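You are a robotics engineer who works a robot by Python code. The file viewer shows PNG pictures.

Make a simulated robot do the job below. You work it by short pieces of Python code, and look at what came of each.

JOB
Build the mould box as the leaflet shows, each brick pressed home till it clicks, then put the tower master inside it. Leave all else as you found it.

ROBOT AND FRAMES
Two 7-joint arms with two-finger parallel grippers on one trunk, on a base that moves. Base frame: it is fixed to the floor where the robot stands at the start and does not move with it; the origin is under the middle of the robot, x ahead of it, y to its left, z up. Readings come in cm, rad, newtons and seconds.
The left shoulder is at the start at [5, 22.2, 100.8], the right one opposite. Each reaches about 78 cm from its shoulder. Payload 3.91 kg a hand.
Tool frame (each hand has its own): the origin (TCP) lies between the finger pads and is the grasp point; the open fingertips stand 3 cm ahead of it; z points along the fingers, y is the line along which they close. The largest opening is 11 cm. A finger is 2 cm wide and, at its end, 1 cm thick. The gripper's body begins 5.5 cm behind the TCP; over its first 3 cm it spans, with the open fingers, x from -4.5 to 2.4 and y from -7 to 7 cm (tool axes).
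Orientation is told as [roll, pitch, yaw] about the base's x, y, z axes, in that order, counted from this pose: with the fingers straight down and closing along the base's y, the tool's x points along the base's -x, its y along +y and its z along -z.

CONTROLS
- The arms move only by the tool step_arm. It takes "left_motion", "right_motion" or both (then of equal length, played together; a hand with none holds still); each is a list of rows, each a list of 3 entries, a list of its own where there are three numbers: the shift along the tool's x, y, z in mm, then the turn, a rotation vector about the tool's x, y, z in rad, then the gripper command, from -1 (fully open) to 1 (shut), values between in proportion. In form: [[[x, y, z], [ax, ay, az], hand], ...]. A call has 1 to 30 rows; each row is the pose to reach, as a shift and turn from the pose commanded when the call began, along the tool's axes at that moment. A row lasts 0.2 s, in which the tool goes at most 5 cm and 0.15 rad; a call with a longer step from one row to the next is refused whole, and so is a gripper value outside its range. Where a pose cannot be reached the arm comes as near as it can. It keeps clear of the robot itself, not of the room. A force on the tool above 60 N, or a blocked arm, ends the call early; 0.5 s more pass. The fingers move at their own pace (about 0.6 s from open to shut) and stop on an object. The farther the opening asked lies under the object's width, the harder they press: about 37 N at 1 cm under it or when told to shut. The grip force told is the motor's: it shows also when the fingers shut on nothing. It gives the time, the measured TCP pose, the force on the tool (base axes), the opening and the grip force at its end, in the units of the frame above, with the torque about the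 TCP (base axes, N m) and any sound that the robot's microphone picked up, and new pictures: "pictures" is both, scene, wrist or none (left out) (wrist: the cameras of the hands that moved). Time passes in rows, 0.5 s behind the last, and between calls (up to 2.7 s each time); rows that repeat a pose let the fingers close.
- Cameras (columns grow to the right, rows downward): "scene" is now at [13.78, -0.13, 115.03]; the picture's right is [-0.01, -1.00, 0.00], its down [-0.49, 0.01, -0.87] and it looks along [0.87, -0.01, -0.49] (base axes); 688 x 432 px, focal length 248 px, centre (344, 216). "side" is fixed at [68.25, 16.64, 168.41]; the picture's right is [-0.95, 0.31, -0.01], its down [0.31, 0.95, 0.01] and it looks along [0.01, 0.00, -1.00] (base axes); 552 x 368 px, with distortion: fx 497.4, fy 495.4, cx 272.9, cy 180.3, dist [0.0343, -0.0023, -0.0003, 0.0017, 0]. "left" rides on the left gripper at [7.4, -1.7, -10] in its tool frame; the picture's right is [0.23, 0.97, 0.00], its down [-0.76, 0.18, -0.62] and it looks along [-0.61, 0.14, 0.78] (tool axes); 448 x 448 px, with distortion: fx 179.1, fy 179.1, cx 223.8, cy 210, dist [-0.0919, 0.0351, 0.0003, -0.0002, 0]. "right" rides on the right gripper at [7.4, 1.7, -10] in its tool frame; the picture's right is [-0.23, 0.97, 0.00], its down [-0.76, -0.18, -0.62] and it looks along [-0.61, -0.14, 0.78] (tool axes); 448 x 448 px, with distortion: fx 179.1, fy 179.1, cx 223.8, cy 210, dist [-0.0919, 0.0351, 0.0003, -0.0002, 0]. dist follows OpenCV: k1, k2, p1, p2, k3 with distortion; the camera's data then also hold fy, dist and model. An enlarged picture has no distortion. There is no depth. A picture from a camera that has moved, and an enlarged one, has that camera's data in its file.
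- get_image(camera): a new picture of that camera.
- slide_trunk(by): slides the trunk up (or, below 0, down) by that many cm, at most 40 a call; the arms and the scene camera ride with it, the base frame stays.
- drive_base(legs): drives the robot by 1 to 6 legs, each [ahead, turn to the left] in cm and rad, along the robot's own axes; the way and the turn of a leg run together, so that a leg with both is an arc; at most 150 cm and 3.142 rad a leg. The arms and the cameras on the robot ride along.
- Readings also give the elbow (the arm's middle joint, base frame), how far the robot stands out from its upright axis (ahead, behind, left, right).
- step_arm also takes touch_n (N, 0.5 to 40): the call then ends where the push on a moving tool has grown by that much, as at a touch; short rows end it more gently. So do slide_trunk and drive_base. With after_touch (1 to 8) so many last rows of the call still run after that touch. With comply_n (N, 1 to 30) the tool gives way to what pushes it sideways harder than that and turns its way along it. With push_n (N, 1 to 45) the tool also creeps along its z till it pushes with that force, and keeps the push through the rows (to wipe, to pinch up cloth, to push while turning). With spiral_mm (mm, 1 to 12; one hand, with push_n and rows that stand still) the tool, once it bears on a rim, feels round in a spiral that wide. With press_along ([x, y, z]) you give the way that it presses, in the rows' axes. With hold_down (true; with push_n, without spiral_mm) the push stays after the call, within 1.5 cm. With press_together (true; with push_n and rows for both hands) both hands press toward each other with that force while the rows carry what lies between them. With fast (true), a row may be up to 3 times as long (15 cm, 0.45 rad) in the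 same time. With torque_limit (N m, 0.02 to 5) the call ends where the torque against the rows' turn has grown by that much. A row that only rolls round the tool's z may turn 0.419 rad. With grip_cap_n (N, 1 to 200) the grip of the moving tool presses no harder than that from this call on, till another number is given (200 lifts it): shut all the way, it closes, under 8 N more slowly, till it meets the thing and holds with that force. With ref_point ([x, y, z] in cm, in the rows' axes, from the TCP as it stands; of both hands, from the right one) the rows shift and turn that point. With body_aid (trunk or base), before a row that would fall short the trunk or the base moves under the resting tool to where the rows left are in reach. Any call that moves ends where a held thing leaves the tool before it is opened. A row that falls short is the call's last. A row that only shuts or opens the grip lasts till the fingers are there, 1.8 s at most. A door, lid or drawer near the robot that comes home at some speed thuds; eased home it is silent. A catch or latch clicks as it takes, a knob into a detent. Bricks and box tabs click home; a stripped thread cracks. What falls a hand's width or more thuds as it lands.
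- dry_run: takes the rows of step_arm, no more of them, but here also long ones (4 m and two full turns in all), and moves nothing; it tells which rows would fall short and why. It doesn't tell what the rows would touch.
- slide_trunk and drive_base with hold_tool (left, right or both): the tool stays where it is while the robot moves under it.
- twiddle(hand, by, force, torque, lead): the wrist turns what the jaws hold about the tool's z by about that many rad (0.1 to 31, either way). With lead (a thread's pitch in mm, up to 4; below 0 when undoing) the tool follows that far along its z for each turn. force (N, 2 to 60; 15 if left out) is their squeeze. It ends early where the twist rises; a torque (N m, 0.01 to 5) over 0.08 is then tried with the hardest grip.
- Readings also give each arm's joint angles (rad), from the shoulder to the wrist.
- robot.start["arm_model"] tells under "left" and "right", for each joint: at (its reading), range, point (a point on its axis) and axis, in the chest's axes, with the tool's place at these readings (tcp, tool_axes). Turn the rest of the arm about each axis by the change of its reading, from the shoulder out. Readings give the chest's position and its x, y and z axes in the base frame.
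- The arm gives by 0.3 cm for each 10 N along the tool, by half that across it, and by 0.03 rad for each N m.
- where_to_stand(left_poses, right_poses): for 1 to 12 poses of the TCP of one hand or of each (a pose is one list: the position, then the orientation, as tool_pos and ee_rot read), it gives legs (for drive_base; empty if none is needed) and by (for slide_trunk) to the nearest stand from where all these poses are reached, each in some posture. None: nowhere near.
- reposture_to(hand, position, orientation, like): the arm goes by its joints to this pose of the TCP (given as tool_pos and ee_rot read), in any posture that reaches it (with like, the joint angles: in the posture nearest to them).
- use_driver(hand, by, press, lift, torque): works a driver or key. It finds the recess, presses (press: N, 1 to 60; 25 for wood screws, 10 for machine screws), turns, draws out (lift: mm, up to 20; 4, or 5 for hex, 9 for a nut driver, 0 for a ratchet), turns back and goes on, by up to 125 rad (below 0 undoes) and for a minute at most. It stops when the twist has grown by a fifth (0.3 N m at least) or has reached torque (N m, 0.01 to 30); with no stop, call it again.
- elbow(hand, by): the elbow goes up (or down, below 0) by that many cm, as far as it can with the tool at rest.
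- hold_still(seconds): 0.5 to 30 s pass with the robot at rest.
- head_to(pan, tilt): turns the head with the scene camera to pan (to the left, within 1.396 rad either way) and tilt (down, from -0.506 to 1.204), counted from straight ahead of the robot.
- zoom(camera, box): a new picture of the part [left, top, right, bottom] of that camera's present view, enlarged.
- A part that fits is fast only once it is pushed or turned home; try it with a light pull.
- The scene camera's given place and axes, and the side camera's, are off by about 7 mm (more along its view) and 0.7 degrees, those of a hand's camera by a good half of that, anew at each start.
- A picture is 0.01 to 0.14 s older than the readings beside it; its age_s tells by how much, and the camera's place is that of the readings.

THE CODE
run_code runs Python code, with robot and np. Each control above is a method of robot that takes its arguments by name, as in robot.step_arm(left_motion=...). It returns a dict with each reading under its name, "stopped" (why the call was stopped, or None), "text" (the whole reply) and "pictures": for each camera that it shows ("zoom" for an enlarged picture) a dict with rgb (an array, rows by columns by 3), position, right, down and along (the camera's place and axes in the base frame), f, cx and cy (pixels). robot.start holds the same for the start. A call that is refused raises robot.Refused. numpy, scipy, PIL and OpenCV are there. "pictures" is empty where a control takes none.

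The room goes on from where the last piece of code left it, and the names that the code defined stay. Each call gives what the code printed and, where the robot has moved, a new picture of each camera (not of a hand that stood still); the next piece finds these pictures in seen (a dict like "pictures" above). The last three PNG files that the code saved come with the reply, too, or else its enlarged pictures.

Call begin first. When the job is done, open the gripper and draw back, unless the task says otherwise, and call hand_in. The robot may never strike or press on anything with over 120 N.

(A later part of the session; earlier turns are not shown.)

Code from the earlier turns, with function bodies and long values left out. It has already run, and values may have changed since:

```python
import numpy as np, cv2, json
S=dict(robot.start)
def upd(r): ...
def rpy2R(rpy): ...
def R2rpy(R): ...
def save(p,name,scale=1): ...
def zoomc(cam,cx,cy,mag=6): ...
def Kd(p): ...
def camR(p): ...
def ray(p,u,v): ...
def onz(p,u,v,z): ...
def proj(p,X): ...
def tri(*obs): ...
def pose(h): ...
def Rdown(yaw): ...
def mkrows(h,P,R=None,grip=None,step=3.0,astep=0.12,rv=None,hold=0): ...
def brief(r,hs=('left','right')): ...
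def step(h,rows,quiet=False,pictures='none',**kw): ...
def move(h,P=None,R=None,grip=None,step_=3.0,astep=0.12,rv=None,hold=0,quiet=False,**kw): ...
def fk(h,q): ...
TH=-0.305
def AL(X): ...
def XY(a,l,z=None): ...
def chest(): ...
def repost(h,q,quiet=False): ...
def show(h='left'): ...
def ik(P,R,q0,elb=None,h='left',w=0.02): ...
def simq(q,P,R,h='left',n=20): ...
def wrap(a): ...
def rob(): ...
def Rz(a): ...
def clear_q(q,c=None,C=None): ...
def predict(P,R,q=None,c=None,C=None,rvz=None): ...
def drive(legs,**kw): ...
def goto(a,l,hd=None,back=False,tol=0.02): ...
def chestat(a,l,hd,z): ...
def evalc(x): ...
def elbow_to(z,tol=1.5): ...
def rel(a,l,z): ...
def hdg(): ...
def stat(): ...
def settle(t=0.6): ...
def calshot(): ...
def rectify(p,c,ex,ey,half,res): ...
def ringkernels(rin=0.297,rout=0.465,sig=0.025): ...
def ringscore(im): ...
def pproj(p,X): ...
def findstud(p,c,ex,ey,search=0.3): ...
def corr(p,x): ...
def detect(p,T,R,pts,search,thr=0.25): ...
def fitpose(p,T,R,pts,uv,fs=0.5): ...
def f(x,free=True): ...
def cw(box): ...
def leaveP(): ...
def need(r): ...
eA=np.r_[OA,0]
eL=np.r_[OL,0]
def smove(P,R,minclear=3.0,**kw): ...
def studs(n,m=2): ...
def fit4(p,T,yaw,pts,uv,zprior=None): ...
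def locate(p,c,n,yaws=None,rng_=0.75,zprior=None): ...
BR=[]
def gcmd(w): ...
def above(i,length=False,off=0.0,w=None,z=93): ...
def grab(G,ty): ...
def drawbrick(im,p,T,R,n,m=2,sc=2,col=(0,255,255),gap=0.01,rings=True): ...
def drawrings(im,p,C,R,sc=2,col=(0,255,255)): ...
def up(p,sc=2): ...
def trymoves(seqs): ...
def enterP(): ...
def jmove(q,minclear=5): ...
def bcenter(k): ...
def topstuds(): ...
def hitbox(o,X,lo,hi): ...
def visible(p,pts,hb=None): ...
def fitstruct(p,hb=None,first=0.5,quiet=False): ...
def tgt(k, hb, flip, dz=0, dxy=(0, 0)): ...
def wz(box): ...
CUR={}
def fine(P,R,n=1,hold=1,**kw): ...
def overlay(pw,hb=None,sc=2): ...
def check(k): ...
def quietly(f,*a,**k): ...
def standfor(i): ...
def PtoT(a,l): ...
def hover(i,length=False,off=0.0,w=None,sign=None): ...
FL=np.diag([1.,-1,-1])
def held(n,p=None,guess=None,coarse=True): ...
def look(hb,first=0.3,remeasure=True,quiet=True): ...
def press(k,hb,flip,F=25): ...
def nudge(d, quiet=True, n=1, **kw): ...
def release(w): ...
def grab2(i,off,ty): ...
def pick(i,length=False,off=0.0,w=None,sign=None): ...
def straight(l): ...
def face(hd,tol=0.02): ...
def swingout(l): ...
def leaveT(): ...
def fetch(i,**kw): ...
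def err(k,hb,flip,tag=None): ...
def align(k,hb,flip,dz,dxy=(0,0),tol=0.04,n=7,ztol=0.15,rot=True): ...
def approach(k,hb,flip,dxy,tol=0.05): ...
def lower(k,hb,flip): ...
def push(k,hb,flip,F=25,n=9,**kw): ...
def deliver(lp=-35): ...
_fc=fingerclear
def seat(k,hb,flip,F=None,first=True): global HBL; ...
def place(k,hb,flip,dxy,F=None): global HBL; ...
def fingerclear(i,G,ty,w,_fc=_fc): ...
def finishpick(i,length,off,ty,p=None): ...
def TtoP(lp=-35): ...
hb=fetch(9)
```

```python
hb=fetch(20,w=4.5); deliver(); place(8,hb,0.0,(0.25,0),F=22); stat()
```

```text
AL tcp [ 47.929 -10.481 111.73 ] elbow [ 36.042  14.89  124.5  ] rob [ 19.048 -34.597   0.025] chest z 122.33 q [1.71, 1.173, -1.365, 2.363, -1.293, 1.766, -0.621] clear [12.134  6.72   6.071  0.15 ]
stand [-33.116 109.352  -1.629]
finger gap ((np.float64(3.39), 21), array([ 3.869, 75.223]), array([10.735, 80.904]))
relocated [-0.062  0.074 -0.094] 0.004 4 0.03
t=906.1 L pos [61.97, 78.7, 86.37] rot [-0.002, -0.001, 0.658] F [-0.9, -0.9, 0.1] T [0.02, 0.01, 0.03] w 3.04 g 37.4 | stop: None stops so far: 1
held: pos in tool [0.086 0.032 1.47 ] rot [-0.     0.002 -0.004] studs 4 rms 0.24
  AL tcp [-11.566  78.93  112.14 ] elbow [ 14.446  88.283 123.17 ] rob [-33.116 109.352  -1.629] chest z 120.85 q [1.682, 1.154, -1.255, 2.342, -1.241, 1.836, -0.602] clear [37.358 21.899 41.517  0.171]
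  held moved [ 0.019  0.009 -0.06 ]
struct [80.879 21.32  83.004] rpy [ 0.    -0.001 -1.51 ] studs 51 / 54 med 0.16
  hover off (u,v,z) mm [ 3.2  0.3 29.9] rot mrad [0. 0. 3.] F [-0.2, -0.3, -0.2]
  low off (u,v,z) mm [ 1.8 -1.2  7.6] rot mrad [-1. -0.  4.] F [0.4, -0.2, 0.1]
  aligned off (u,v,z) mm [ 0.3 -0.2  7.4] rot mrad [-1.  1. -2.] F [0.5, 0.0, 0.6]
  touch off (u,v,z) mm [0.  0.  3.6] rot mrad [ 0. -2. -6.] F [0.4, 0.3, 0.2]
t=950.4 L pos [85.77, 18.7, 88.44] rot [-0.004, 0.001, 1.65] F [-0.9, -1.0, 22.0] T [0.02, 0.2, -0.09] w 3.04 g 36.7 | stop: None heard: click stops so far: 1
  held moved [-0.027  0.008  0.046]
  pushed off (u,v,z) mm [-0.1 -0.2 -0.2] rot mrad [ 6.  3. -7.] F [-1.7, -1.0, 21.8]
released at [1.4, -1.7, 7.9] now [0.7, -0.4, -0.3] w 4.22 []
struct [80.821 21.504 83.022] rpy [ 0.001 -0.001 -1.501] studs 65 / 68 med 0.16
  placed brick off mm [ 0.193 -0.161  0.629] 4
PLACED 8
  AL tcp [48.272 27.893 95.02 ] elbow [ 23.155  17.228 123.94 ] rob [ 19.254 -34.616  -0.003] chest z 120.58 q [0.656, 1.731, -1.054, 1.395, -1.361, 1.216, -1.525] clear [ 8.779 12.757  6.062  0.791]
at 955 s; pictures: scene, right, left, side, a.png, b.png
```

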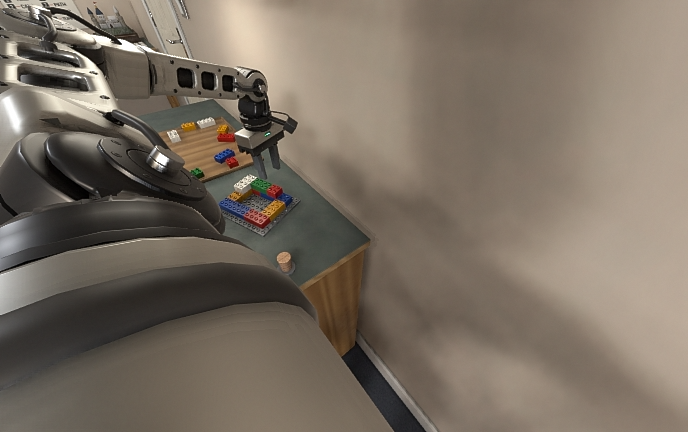

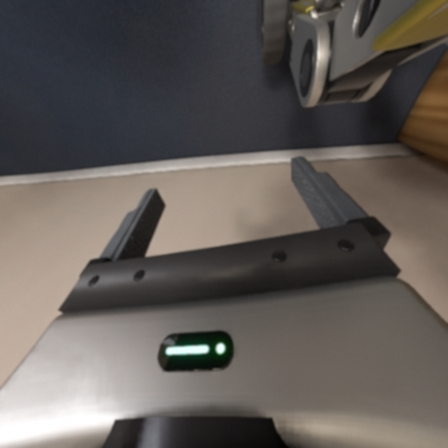

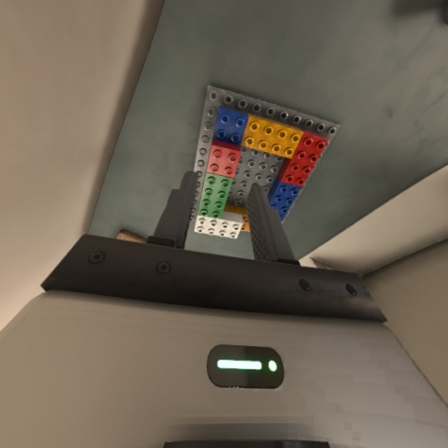

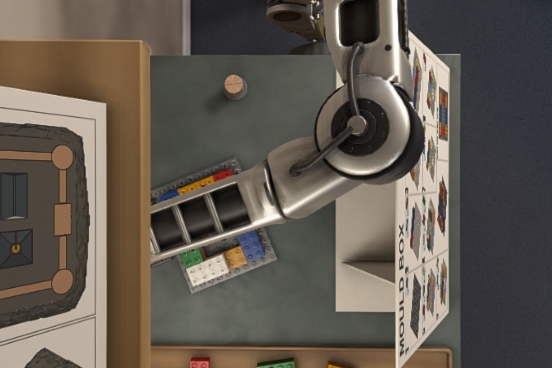

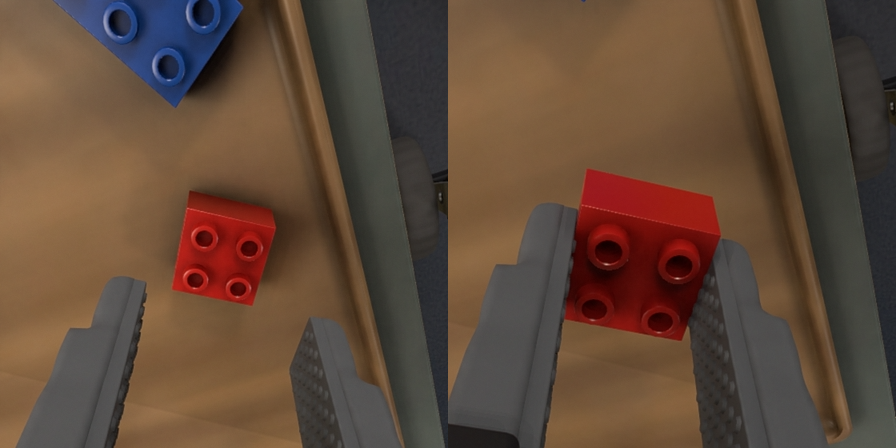

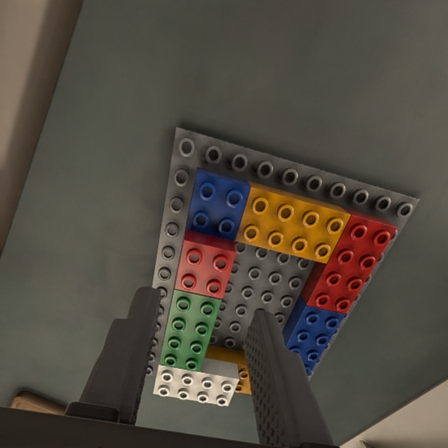

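```python
hb=fetch(8,length=True,w=7.8); deliver(); place(9,hb,0.0,(0.25,0)); stat()
```

```text
AL tcp [ 48.844 -11.587 111.94 ] elbow [ 37.336  13.977 124.32 ] rob [ 19.254 -34.616  -0.003] chest z 120.65 q [1.789, 1.164, -1.377, 2.342, -1.229, 1.791, -0.616] clear [11.931  7.371  5.275  0.171]
stand [-32.318  98.858  -1.598]
finger gap ((np.float64(3.2), 5), array([32.857, 81.062]), array([35.239, 91.429]))
relocated [-0.066  0.046 -0.017] 0.0005 8 0.06
t=988.6 L pos [89.83, 78.49, 86.08] rot [0.006, 0.001, -0.339] F [0.0, 0.2, 0.4] T [0.02, 0.0, 0.01] w 6.23 g 36.9 | stop: None stops so far: 1
held: pos in tool [-0.088  0.042  1.296] rot [ 0.002  0.005 -0.002] studs 8 rms 0.31
  AL tcp [-10.238  68.885 111.59 ] elbow [ 16.035  79.672 123.06 ] rob [-32.318  98.858  -1.598] chest z 120.99 q [1.674, 1.159, -1.272, 2.349, -1.26, 1.815, -0.609] clear [29.358 20.879 40.293  0.164]
struct [80.864 21.467 82.94 ] rpy [-0.001 -0.001 -1.499] studs 41 / 42 med 0.16
  hover off (u,v,z) mm [ 2.9 -0.6 29.9] rot mrad [-1.  4.  6.] F [-0.4, 0.0, 0.3]
  low off (u,v,z) mm [ 4.6 -2.5  8. ] rot mrad [-1.  5.  6.] F [-1.3, 0.1, 0.1]
  aligned off (u,v,z) mm [ 0.1 -0.3  8. ] rot mrad [-1.  4.  6.] F [-0.6, 0.0, 0.0]
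  touch off (u,v,z) mm [-0.3  0.   3.3] rot mrad [ 0.  5. -2.] F [0.2, 0.2, 1.0]
t=1032.5 L pos [84.34, 15.41, 88.05] rot [0.004, 0.0, 1.652] F [-4.8, -1.1, 30.0] T [-0.09, 0.26, -0.11] w 6.23 g 37.0 | stop: None heard: click stops so far: 1
  pushed off (u,v,z) mm [-0.4  0.1 -0.2] rot mrad [-1.  4. -2.] F [-2.7, -2.0, 29.2]
released at [-0.5, -1.5, 7.3] now [0.3, -0.5, 0.8] w 7.44 []
struct [80.607 21.526 83.029] rpy [ 0.001  0.    -1.492] studs 64 / 69 med 0.14
  placed brick off mm [-0.23  -0.02  -0.488] 8
PLACED 9
  AL tcp [47.752 24.448 94.77 ] elbow [ 22.495  16.696 125.02 ] rob [ 19.026 -34.96   -0.019] chest z 121.25 q [0.773, 1.791, -1.208, 1.552, -1.391, 1.159, -1.412] clear [ 9.632 12.071  6.428  0.775]
at 1038 s; pictures: scene, right, left, side, a.png, b.png
```

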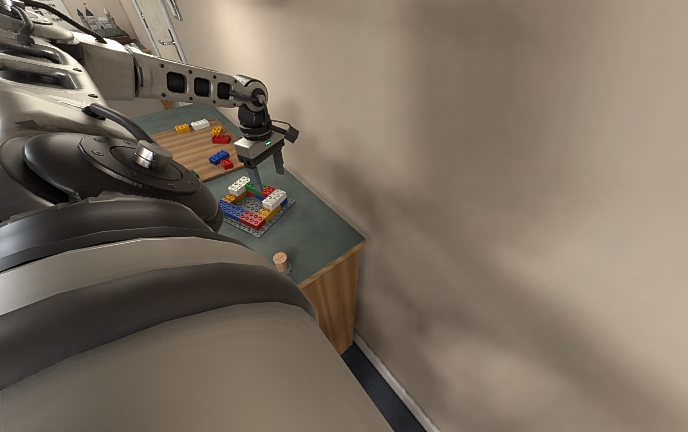

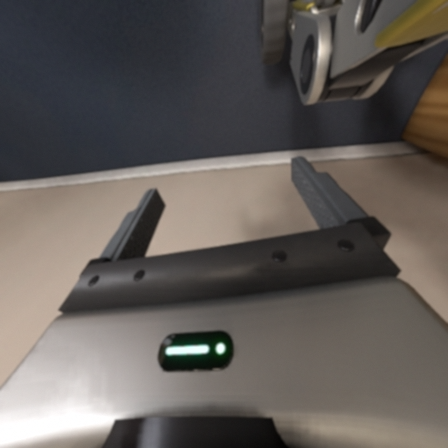

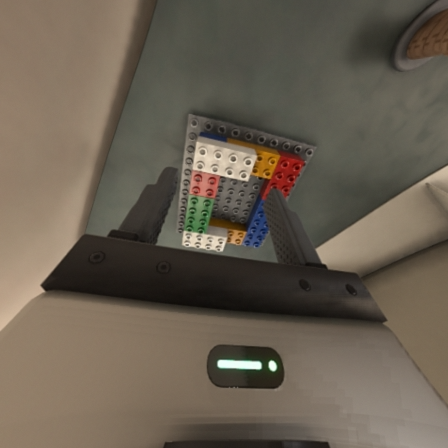

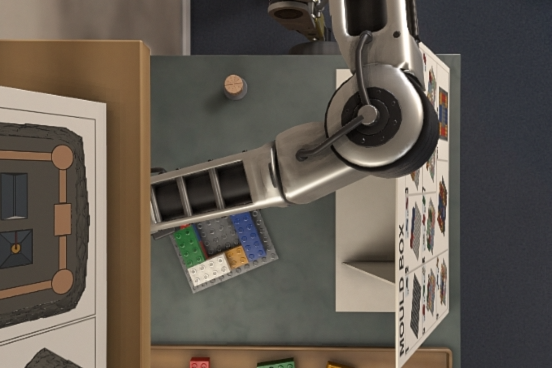

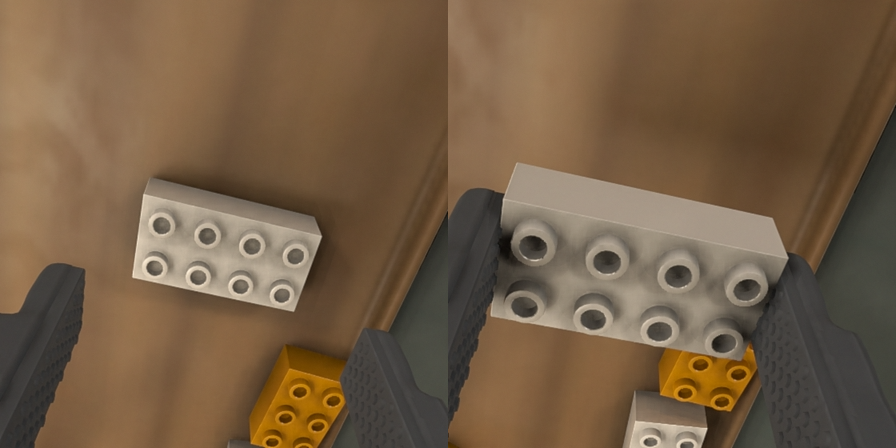

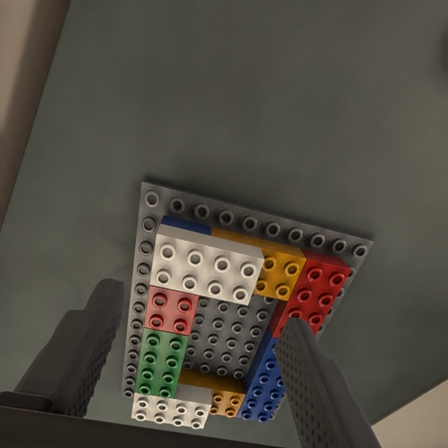

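```python
hb=fetch(13); deliver(); place(10,hb,np.pi/2,(0,-0.25)); stat()
```

```text
AL tcp [ 49.072 -13.078 111.42 ] elbow [ 39.187  12.861 123.88 ] rob [ 19.026 -34.96   -0.019] chest z 121.32 q [1.721, 1.14, -1.339, 2.354, -1.258, 1.791, -0.585] clear [12.804  7.889  5.229  0.159]
stand [-32.89   98.877  -1.633]
finger gap ((np.float64(4.01), 17), array([19.367, 74.769]), array([27.013, 77.418]))
relocated [ 0.058  0.177 -0.02 ] -0.0006 8 0.03
t=1071.6 L pos [76.63, 71.86, 86.25] rot [0.001, -0.001, 1.178] F [0.8, -0.4, 0.4] T [0.03, 0.03, 0.02] w 3.03 g 36.9 | stop: None stops so far: 1
held: pos in tool [-0.092  0.044  1.358] rot [-0.001  0.001  0.001] studs 8 rms 0.22
  AL tcp [-11.54   67.993 112.3  ] elbow [ 14.917  76.962 123.56 ] rob [-32.89   98.877  -1.633] chest z 121.16 q [1.712, 1.152, -1.288, 2.34, -1.234, 1.824, -0.6] clear [28.865 21.397 41.339  0.173]
struct [80.595 21.471 83.009] rpy [-0.001 -0.001 -1.494] studs 54 / 70 med 0.12
  hover off (u,v,z) mm [-0.1 -2.5 29.8] rot mrad [ 4. -2.  3.] F [-0.8, -0.4, -0.5]
  low off (u,v,z) mm [ 0.4 -1.6  8.7] rot mrad [ 3. -3.  3.] F [0.8, 0.0, 0.2]
  aligned off (u,v,z) mm [-0.1 -0.6  7.8] rot mrad [ 2. -3.  3.] F [0.6, -0.4, -0.1]
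  touch off (u,v,z) mm [-0.8 -0.6  4.6] rot mrad [ 3. -3.  3.] F [0.5, -0.4, 0.5]
  lifted off (u,v,z) mm [-0.4  0.2  7. ] rot mrad [ 3. -3.  3.] F [-0.5, 0.2, -0.1]
  touch off (u,v,z) mm [-0.1  0.   3.7] rot mrad [ 3. -2.  1.] F [0.9, -0.3, -0.9]
t=1121.9 L pos [77.03, 27.7, 88.14] rot [0.0, 0.008, -3.061] F [-0.3, -4.1, 30.4] T [-0.13, 0.33, -0.12] w 3.03 g 36.6 | stop: None heard: click stops so far: 1
  held moved [ 0.028 -0.004 -0.044]
  pushed off (u,v,z) mm [-0.1  0.4  0.7] rot mrad [3. 0. 2.] F [-1.0, -5.3, 30.6]
released at [0.7, -1.2, 9.8] now [0.3, -0.1, -0.4] w 4.25 []
struct [80.741 21.538 83.007] rpy [-0.001 -0.001 -1.495] studs 69 / 80 med 0.11
  placed brick off mm [ 0.081 -0.185 -0.534] 8
PLACED 10
  AL tcp [36.912 34.14  94.61 ] elbow [ 20.007  14.906 127.36 ] rob [ 19.084 -35.676  -0.021] chest z 121.01 q [0.737, 1.918, -1.459, 1.25, -1.038, 1.037, -0.394] clear [10.089 13.643 15.615  0.648]
at 1128 s; pictures: scene, right, left, side, a.png, b.png
```

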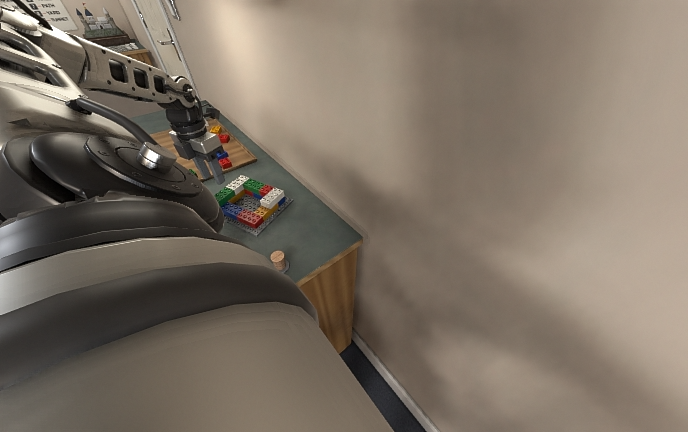

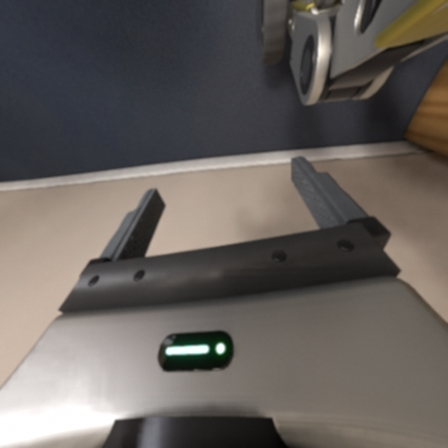

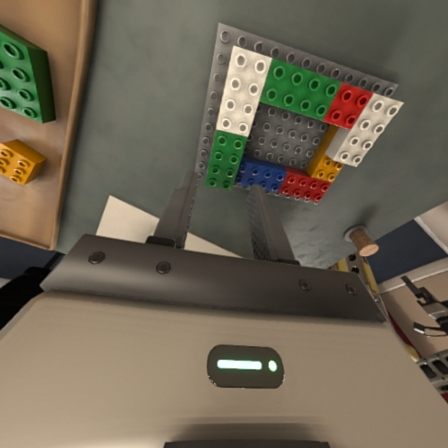

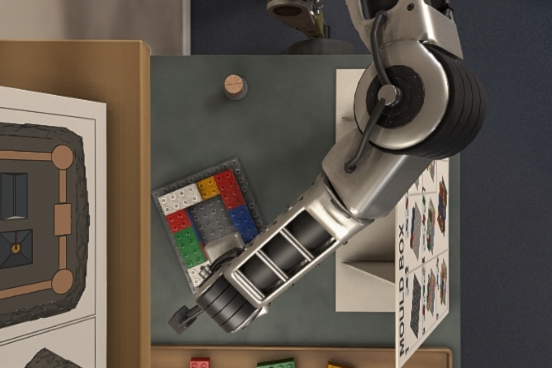

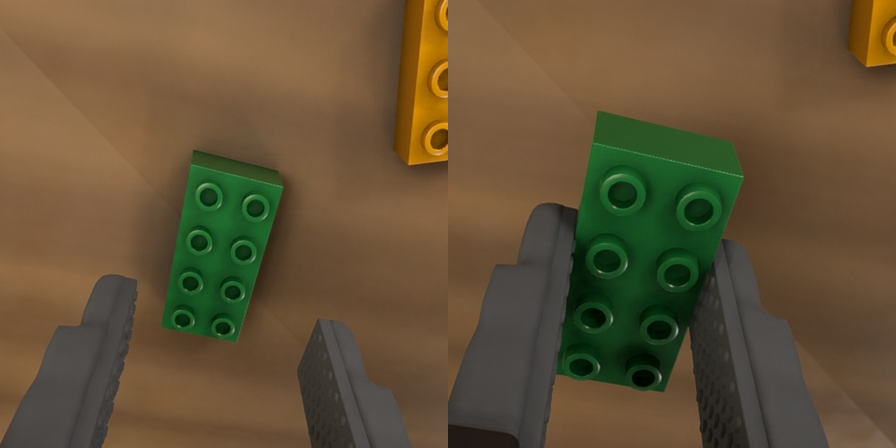

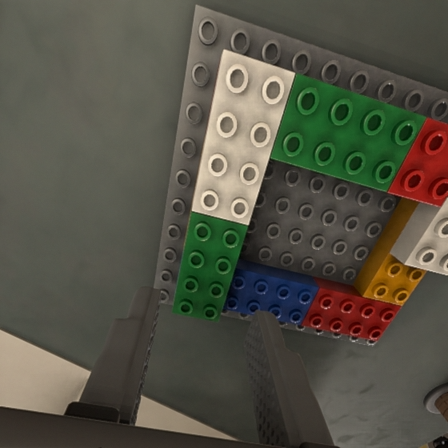

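```python
def setdown(i,hb,a,l,length,dyaw=0.0):
    P,R=pose('left'); R2=Rz(dyaw)@R
    if P[2]<91.5: smove([P[0],P[1],92],R,quiet=True)
    smove(XY(a,l,92),R2,quiet=True)
    zt=84.88+hb[0][2]
    smove(XY(a,l,zt+0.7),R2,quiet=True)
    r=quietly(move,'left',XY(a,l,zt-0.5),R2,step_=0.15,touch_n=3); assert r['stopped']
    P,R=pose('left'); w=S['left_width']+1.4
    step('left',[[[0,0,0],[0,0,0],gcmd(w)]]*2,quiet=True)
    step('left',[[[0,0,-z],[0,0,0],gcmd(w)] for z in (10,30,57)],quiet=True); settle()
    T=P+R@hb[0]; T[2]=84.88; Rb=R@hb[1]; yaw=np.arctan2(Rb[1,0],Rb[0,0])+(np.pi/2 if length else 0)
    p=cw([149,80,299,230]); T,yaw,k,e=locate(p,T,BR[i]['n'],yaws=yaw+np.arange(-0.15,0.16,0.025))
    BR[i].update(T=T,yaw=yaw,on=True); print('set down at',AL(T),round(np.degrees(yaw-TH),1),k,round(e,2))
    P,R=pose('left'); smove([P[0],P[1],100],R,quiet=True)
hb=fetch(11,length=True,w=7.7)
setdown(11,hb,30,64,True); stat()
hb=pick(11)
```

```text
AL tcp [ 49.143 -13.338 111.82 ] elbow [ 39.244  12.544 122.57 ] rob [ 19.084 -35.676  -0.021] chest z 120.76 q [1.656, 1.148, -1.237, 2.347, -1.255, 1.84, -0.599] clear [12.591  9.012  4.969  0.166]
stand [-32.912  69.809  -1.576]
finger gap ((np.float64(3.03), 15), array([26.715, 52.509]), array([37.097, 55.957]))
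relocated [-0.083  0.018 -0.033] 0.0018 7 0.06
t=1166.2 L pos [78.13, 48.41, 86.3] rot [0.01, 0.002, 1.412] F [0.5, 0.7, 0.3] T [0.01, 0.03, -0.01] w 6.21 g 36.9 | stop: None stops so far: 1
held: pos in tool [-0.056  0.063  1.51 ] rot [0.001 0.    0.003] studs 8 rms 0.27
Traceback (most recent call last):
  File "code70", line 17, in <module>
    setdown(11,hb,30,64,True); stat()
    ~~~~~~~^^^^^^^^^^^^^^^^^^
  File "code70", line 8, in setdown
    r=quietly(move,'left',XY(a,l,zt-0.5),R2,step_=0.15,touch_n=3); assert r['stopped']
                                                                          ~^^^^^^^^^^^
AssertionError
at 1172 s; pictures: scene, right, left, side, a.png
```

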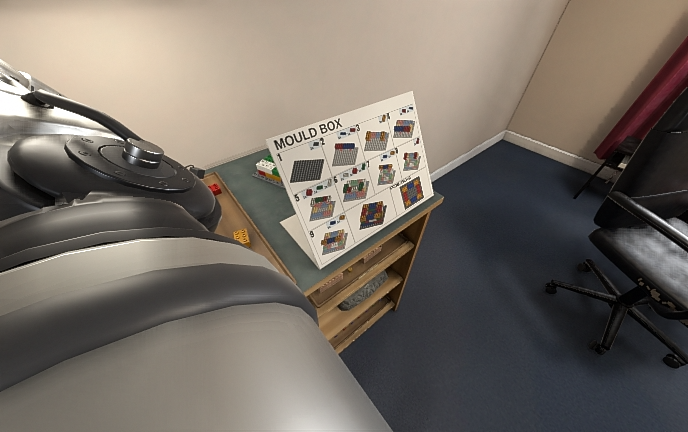

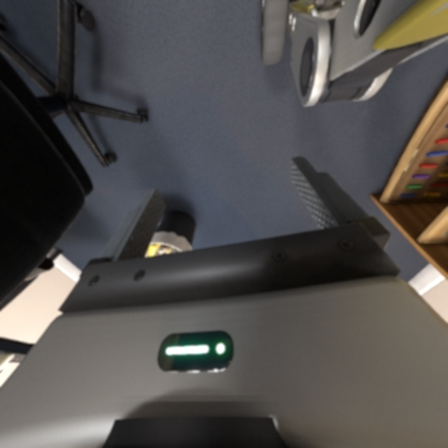

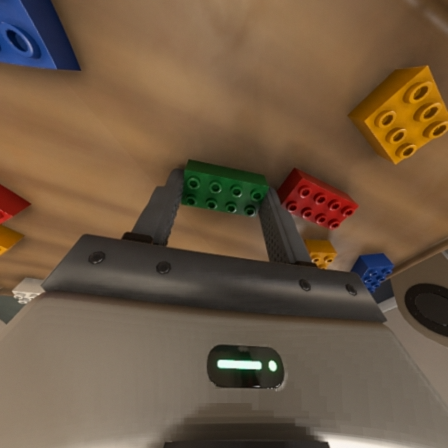

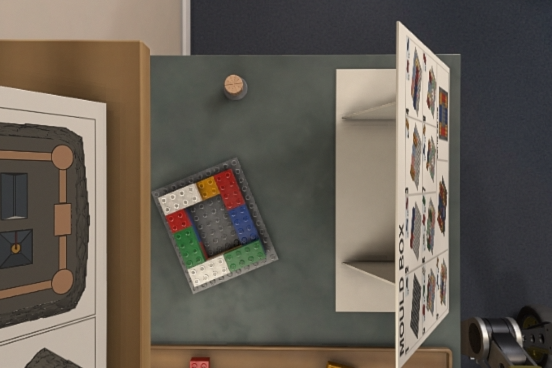

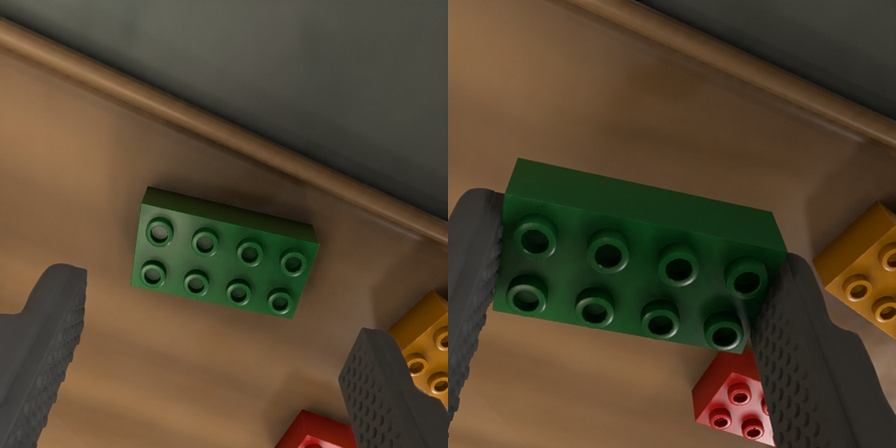

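```python
print(S['left_wrist_force'],AL(S['left_tool_pos']))
def setdown(i,hb,a,l,length,dyaw=0.0,R2=None):
    P,R=pose('left'); R2=Rz(dyaw)@R if R2 is None else R2
    w=S['left_width']+1.4; ty=np.arctan2(-R2[1,0],-R2[0,0])
    o=fingerclear(i,XY(a,l,0),ty,w); print(o); assert o[0][0]>1.5
    if P[2]<91.5: smove([P[0],P[1],92],R,quiet=True)
    smove(XY(a,l,92),R2,quiet=True)
    zt=84.88+hb[0][2]
    smove(XY(a,l,zt+0.6),R2,quiet=True)
    r=quietly(move,'left',XY(a,l,zt-0.7),R2,step_=0.12,touch_n=3,hold=2); print(r['stopped'] is not None,S['left_wrist_force'],S['left_tool_pos'][2]-zt)
    assert S['left_tool_pos'][2]<zt+0.3
    P,R=pose('left')
    step('left',[[[0,0,0],[0,0,0],gcmd(w)]]*2,quiet=True)
    step('left',[[(R.T@np.array([0,0,z])).tolist(),[0,0,0],gcmd(w)] for z in (10,30,57)],quiet=True); settle()
    T=P+R@hb[0]; T[2]=84.88; Rb=R@hb[1]; yaw=np.arctan2(Rb[1,0],Rb[0,0])+(np.pi/2 if length else 0)
    p=cw([149,80,299,230]); T,yaw,k,e=locate(p,T,BR[i]['n'],yaws=yaw+np.arange(-0.15,0.16,0.025))
    BR[i].update(T=T,yaw=yaw,on=True); print('set down at',AL(T),round(np.degrees(yaw-TH),1),k,round(e,2))
    P,R=pose('left'); smove([P[0],P[1],100],R,quiet=True)
setdown(11,hb,33,68,True); stat()
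hb=pick(11)
```

```text
[0.3, -0.6, 1.6] [29.966 64.16  86.16 ]
((np.float64(3.98), 14), array([27.853, 66.265]), array([38.147, 69.735]))
True [-0.3, 0.2, 0.2] -0.0802193492456098
set down at [33.177 68.129 84.736] 8.5 8 0.04
  AL tcp [33.14 68.   99.89] elbow [ 11.808  79.212 134.74 ] rob [-32.325  69.543  -1.579] chest z 120.79 q [0.798, 2.381, -1.698, 1.599, -0.916, 0.955, -0.89] clear [21.648 12.266 20.91   0.185]
finger gap ((np.float64(7.51), 14), array([31.635, 64.272]), array([34.718, 71.985]))
relocated [-0.08  -0.075  0.011] -0.0008 8 0.08
t=1188.5 L pos [83.44, 61.18, 86.47] rot [-0.001, -0.003, 2.984] F [0.0, 0.7, 0.0] T [-0.01, -0.01, -0.01] w 3.03 g 37.0 | stop: None stops so far: 1
held: pos in tool [0.135 0.047 1.571] rot [ 0. -0.  0.] studs 8 rms 0.21
at 1190 s; pictures: scene, left, side, a.png
```

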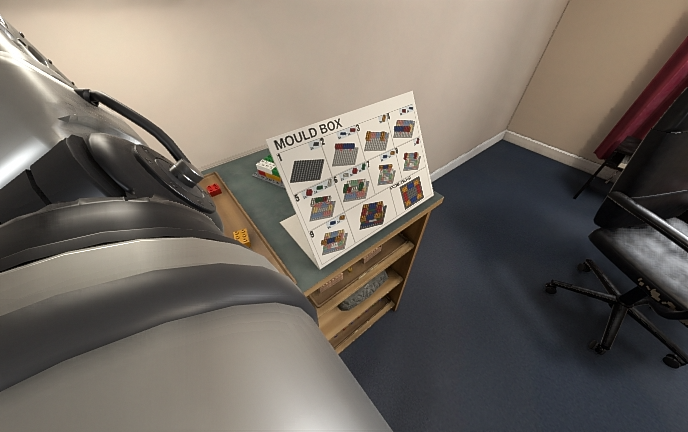

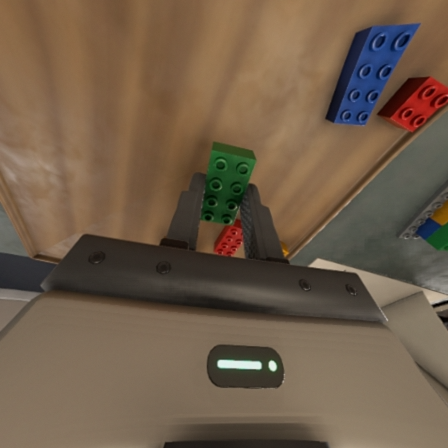

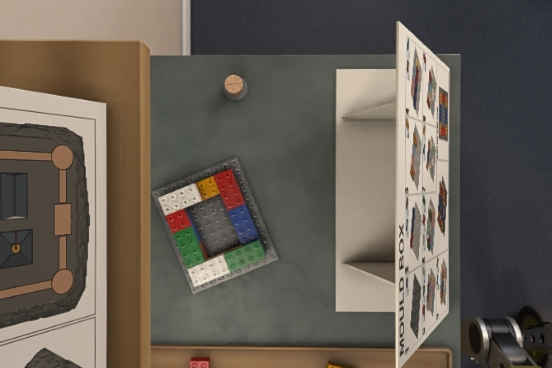

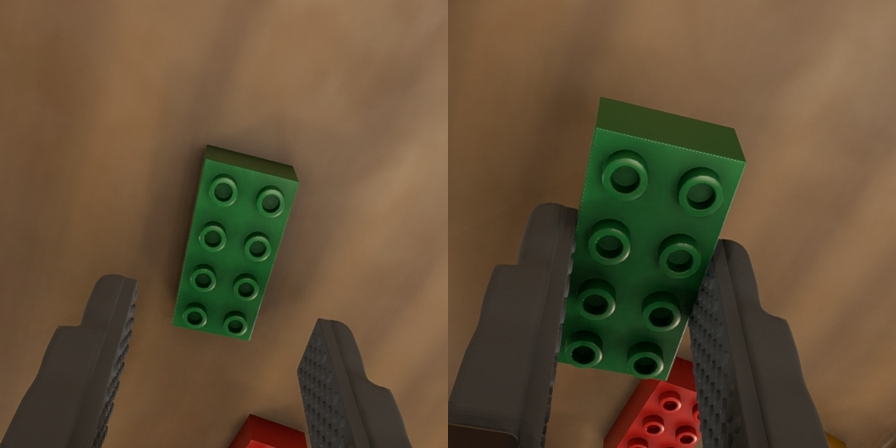

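```python
deliver(); place(13,hb,np.pi/2,(0,-0.25)); stat()
```

```text
AL tcp [ -9.479  64.144 111.94 ] elbow [ 16.405  75.134 123.72 ] rob [-32.21   93.388  -1.58 ] chest z 120.76 q [1.742, 1.161, -1.328, 2.344, -1.237, 1.806, -0.613] clear [26.038 20.019 39.641  0.169]
struct [80.658 21.612 83.098] rpy [-0.    -0.001 -1.494] studs 49 / 74 med 0.18
  hover off (u,v,z) mm [-0.2 -3.  28.2] rot mrad [-2. -6.  4.] F [-0.4, 0.9, -0.8]
  low off (u,v,z) mm [-0.2 -2.6  8.2] rot mrad [-2. -6.  5.] F [0.4, 1.0, 0.2]
  aligned off (u,v,z) mm [-0.4 -0.4  8.1] rot mrad [-3. -6.  4.] F [-0.1, -0.5, -1.0]
  touch off (u,v,z) mm [-0.1  0.2  4.1] rot mrad [-2. -5.  3.] F [0.3, 0.0, 0.9]
t=1237.1 L pos [77.67, 14.91, 88.47] rot [0.001, 0.001, -3.063] F [-4.1, -0.1, 29.3] T [-0.05, 0.18, -0.05] w 3.03 g 37.2 | stop: None heard: click stops so far: 1
  pushed off (u,v,z) mm [0.  0.2 0.8] rot mrad [2. 2. 4.] F [-3.7, 0.1, 29.2]
released at [-0.1, 0.4, 8.7] now [0.1, -0.1, 0.0] w 4.24 []
struct [80.762 21.559 82.917] rpy [ 0.001 -0.001 -1.495] studs 55 / 79 med 0.16
  placed brick off mm [ 0.04  -0.053  0.031] 8
PLACED 13
  AL tcp [41.527 21.943 94.92 ] elbow [ 19.098  15.595 131.02 ] rob [ 19.33  -34.393   0.043] chest z 120.78 q [0.419, 1.99, -1.052, 1.819, -1.278, 0.927, 0.194] clear [10.374 11.23  11.031  0.576]
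at 1242 s; pictures: scene, right, left, side, b.png
```

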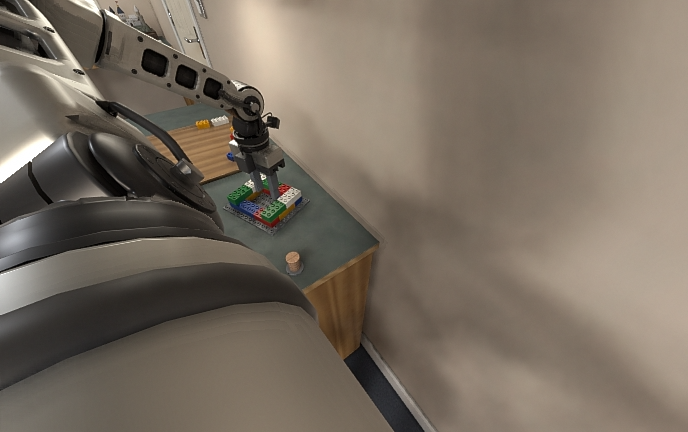

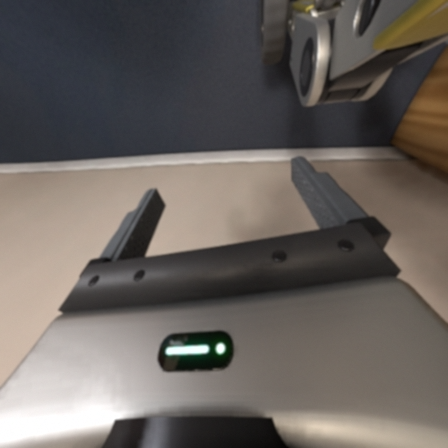

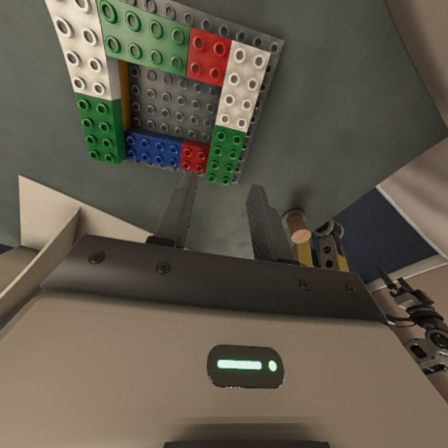

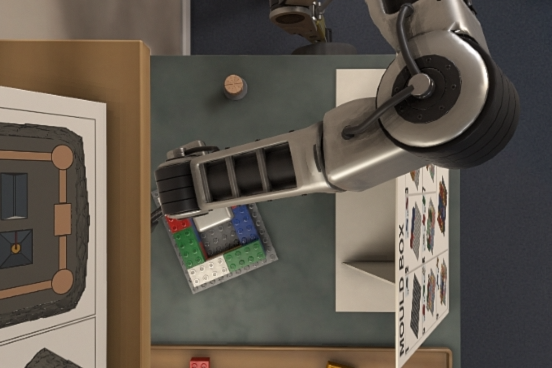

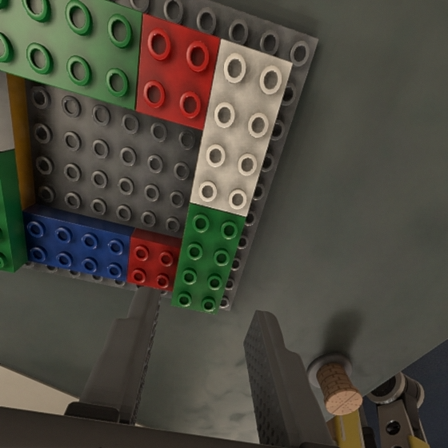

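```python
leaveP(); quietly(PtoT,-30.2,96); swingout(96); quietly(face,-np.pi/2+0.03); print(rob())
r=upd(robot.slide_trunk(by=113-S['chest position'][2])); stat()
smove(XY(44,88,96),Rdown(TH+0.3),step_=4); stat(); settle()
pa=cw([114,40,334,260])
for i in (0,5):
    b=BR[i]; T,yaw,k,e=locate(pa,b['T'],b['n'],yaws=b['yaw']+np.arange(-0.1,0.11,0.025)); print(i,AL(T),np.degrees(yaw-TH),k,e); b['T'],b['yaw']=T,yaw
im=rectify(pa,XY(46,89,83.7),-eL,-eA,10,0.025)
for l in range(80,100): cv2.line(im,(int(400-(l-89)/0.025),0),(int(400-(l-89)/0.025),14),(255,255,0),1); cv2.putText(im,str(l),(int(400-(l-89)/0.025)-8,28),0,0.4,(255,255,0))
for a in range(37,56): cv2.line(im,(0,int(400-(a-46)/0.025)),(14,int(400-(a-46)/0.025)),(255,255,0),1); cv2.putText(im,str(a),(16,int(400-(a-46)/0.025)+4),0,0.4,(255,255,0))
save(im,'a.png')
```

```text
AL tcp [ 47.983 -10.286 112.   ] elbow [ 35.627  14.875 124.01 ] rob [ 19.33  -34.393   0.043] chest z 121.36 q [1.733, 1.164, -1.335, 2.351, -1.248, 1.787, -0.613] clear [11.421  7.101  6.228  0.162]
[-30.282  95.389  -1.539]
  AL tcp [29.826 91.447 96.1  ] elbow [ 10.956 110.259 125.97 ] rob [-30.285  95.398  -1.539] chest z 113.07 q [0.967, 2.498, -1.501, 1.874, -1.176, 1.15, -1.635] clear [38.151 17.876 25.714  0.068]
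t=1277.6 L pos [100.15, 77.29, 95.77] rot [-0.002, 0.006, -0.012] F [-0.4, 0.0, 0.6] T [0.0, 0.01, -0.01] w 4.24 g 0.0 | stop: None stops so far: 1
  AL tcp [44.194 88.233 95.77 ] elbow [ 19.188 101.759 120.01 ] rob [-30.285  95.398  -1.539] chest z 113.07 q [0.983, 2.044, -1.424, 1.077, -1.147, 1.368, -2.299] clear [41.445 15.565 11.61   0.522]
0 [47.921 90.362 84.847] 182.4151443451224 8 0.05162318113972331
5 [40.961 91.202 84.823] 172.87410733972848 6 0.04322786913789465
at 1278 s; pictures: scene, right, left, side, a.png
```

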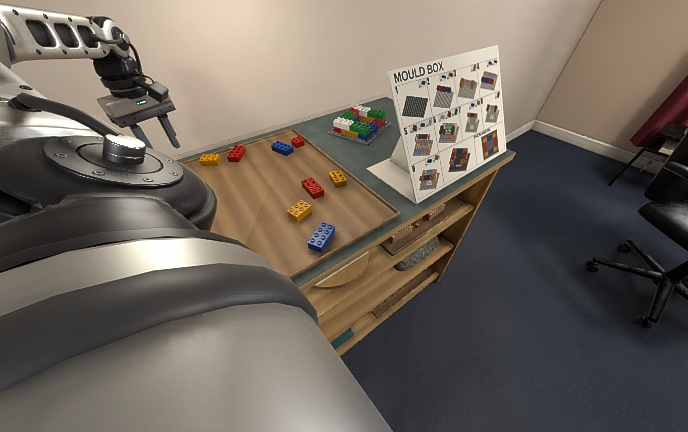

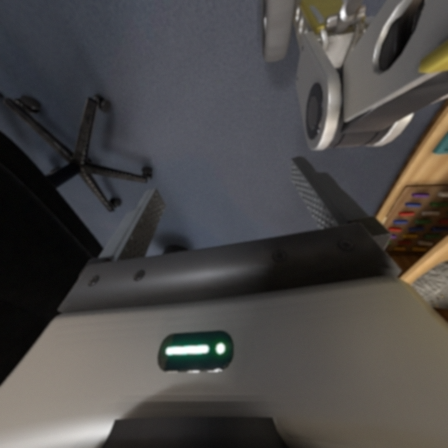

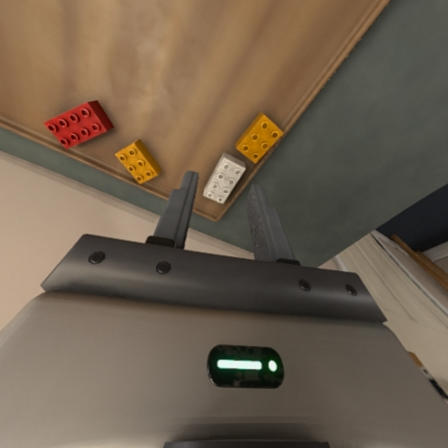

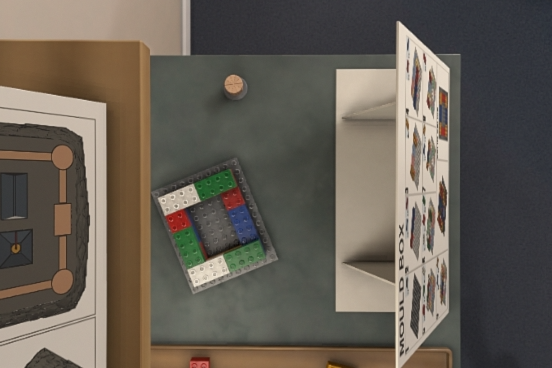

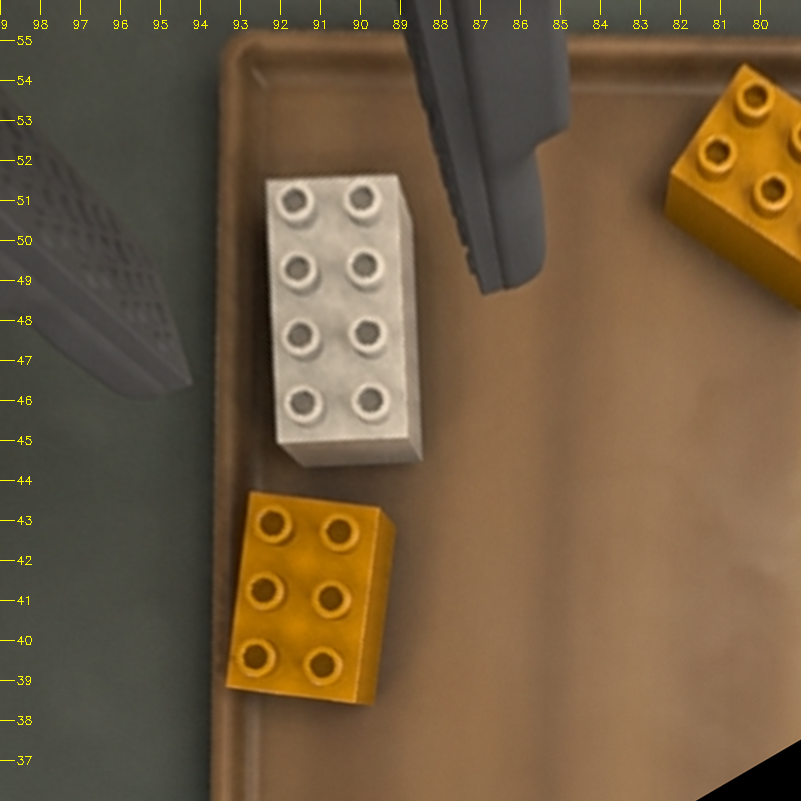

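```python
def servo_pick(i,ty,shift,w,Rt=None,tol=0.07,dzg=1.45):
    # shift: world offset of the TCP from the brick's centre
    b=BR[i]; Rt=Rdown(ty) if Rt is None else Rt
    smove(b['T']+shift+[0,0,7],Rt,grip=gcmd(w),quiet=True)
    for it in range(6):
        settle(); p=cw([149,90,299,240])
        T,yaw,k,e=locate(p,b['T'],b['n'],yaws=b['yaw']+np.arange(-0.05,0.06,0.025),rng_=0.6)
        assert k>=b['n']*2-3 and e<1.2,(k,e)
        b['T']=T; goal=T+shift+[0,0,3.5]; d=goal-CUR['p'][0]; print('  d',d,k,round(e,2))
        if np.abs(d[:2]).max()<tol and abs(d[2])<0.3: break
        fine(CUR['p'][0]+d*(1 if np.linalg.norm(d)>0.5 else 0.7),Rt if it<1 else CUR['p'][1],quiet=True)
    r=fine(CUR['p'][0]*[1,1,0]+[0,0,T[2]+dzg],CUR['p'][1],n=10,touch_n=3,quiet=True)
    settle(); p=cw([149,90,299,240]); save(p,'a.png'); print(CUR['p'][0]-T,S['left_wrist_force'])
    return r
ty=BR[0]['yaw']-np.pi/2
sh=Rz(BR[0]['yaw']-np.pi)@np.array([0.25,-0.9,0]); print(AL(BR[0]['T']+sh),np.degrees(ty-TH),_fc(0,BR[0]['T']+sh,ty,7.3))
r=servo_pick(0,ty,sh,7.3); stat()
```

```text
[48.209 89.473 84.847] 92.4151443451224 ((np.float64(0.01), 5), array([43.271, 88.267]), array([53.147, 90.679]))
  d [ 0.087  0.327 -3.788] 8 0.06
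  d [-0.098 -0.124  0.007] 8 0.14
  d [-0.021 -0.071  0.103] 8 0.16
  d [ 0.007  0.076 -0.001] 8 0.19
  d [ 0.004  0.075 -0.002] 8 0.19
  d [ 0.006  0.079 -0.001] 8 0.19
[-0.113 -0.922  1.415] [0.6, -0.2, -0.5]
  AL tcp [48.191 89.523 86.17 ] elbow [ 21.721  95.28  114.86 ] rob [-30.285  95.398  -1.539] chest z 112.77 q [0.939, 1.761, -1.798, 0.667, -0.784, 1.19, -1.26] clear [43.3   21.589  5.782  0.632]
at 1291 s; pictures: scene, left, side, a.png
```

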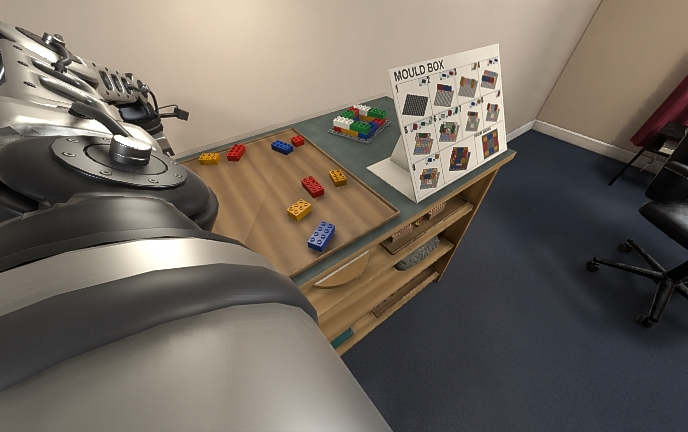

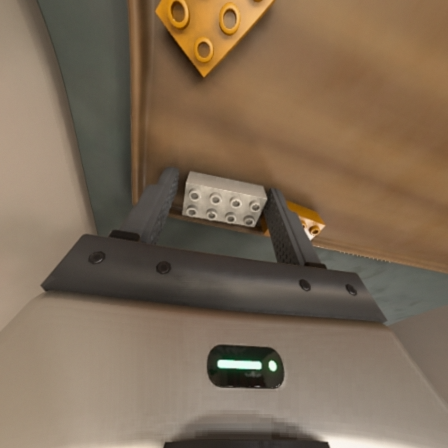

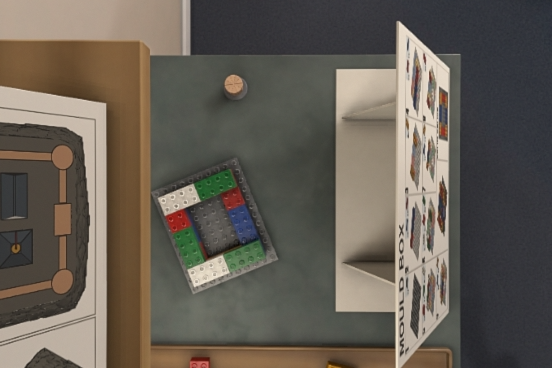

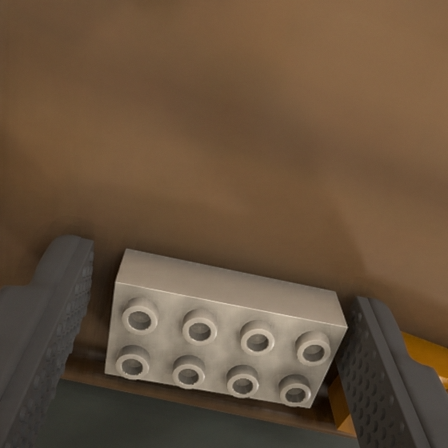

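```python
def closelift(i,length,guess):
    r=step('left',[[[0,0,0],[0,0,0],1.0]]*3)
    n=BR[i]['n']; nm=(2,n) if length else (n,2)
    assert abs(S['left_width']-(nm[1]*1.6-0.15))<0.25
    smove(pose('left')[0]+[0,0,6]-1.0*eA,pose('left')[1],quiet=True); settle()
    hp,hR,ph=held(nm,None,guess); BR[i]['on']=False; save(ph,'a.png'); return (hp,hR,nm)
hb=closelift(0,True,(np.array([-0.9,0,1.42]),FL))
setdown(0,hb,33,75,True); stat()
smove(XY(41,90,98),pose('left')[1],quiet=True)
hb5=pick(5,length=True,off=0.0,w=6.2)
```

```text
t=1291.8 L pos [104.36, 77.33, 86.17] rot [0.002, 0.002, 1.307] F [-0.4, -0.3, 0.4] T [0.02, 0.02, -0.03] w 6.29 g 37.1 | stop: None stops so far: 1
held: pos in tool [-1.039  0.057  1.364] rot [ 0.002  0.004 -0.003] studs 8 rms 0.19
((np.float64(8.55), 2), array([27.867, 73.786]), array([38.133, 76.214]))
True [0.0, -0.2, 0.8] 0.006476039490706853
set down at [33.092 75.904 84.845] 2.1 8 0.05
  AL tcp [ 33.31   74.952 100.11 ] elbow [ 18.875  99.689 123.26 ] rob [-30.285  95.398  -1.539] chest z 113.42 q [0.73, 2.068, -0.995, 1.552, -1.187, 1.388, -0.429] clear [26.114 13.393 20.779  0.498]
finger gap ((np.float64(9.57), 1), array([36.521, 89.67 ]), array([45.402, 92.734]))
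relocated [-0.04   0.251 -0.018] -0.0009 6 0.04
t=1310.5 L pos [97.9, 81.19, 86.13] rot [-0.002, 0.0, 1.136] F [0.3, -0.1, -0.4] T [0.01, -0.03, -0.02] w 4.63 g 37.4 | stop: None stops so far: 1
held: pos in tool [0.061 0.044 1.34 ] rot [-0.     0.003  0.002] studs 6 rms 0.23
at 1312 s; pictures: scene, left, side, a.png
```

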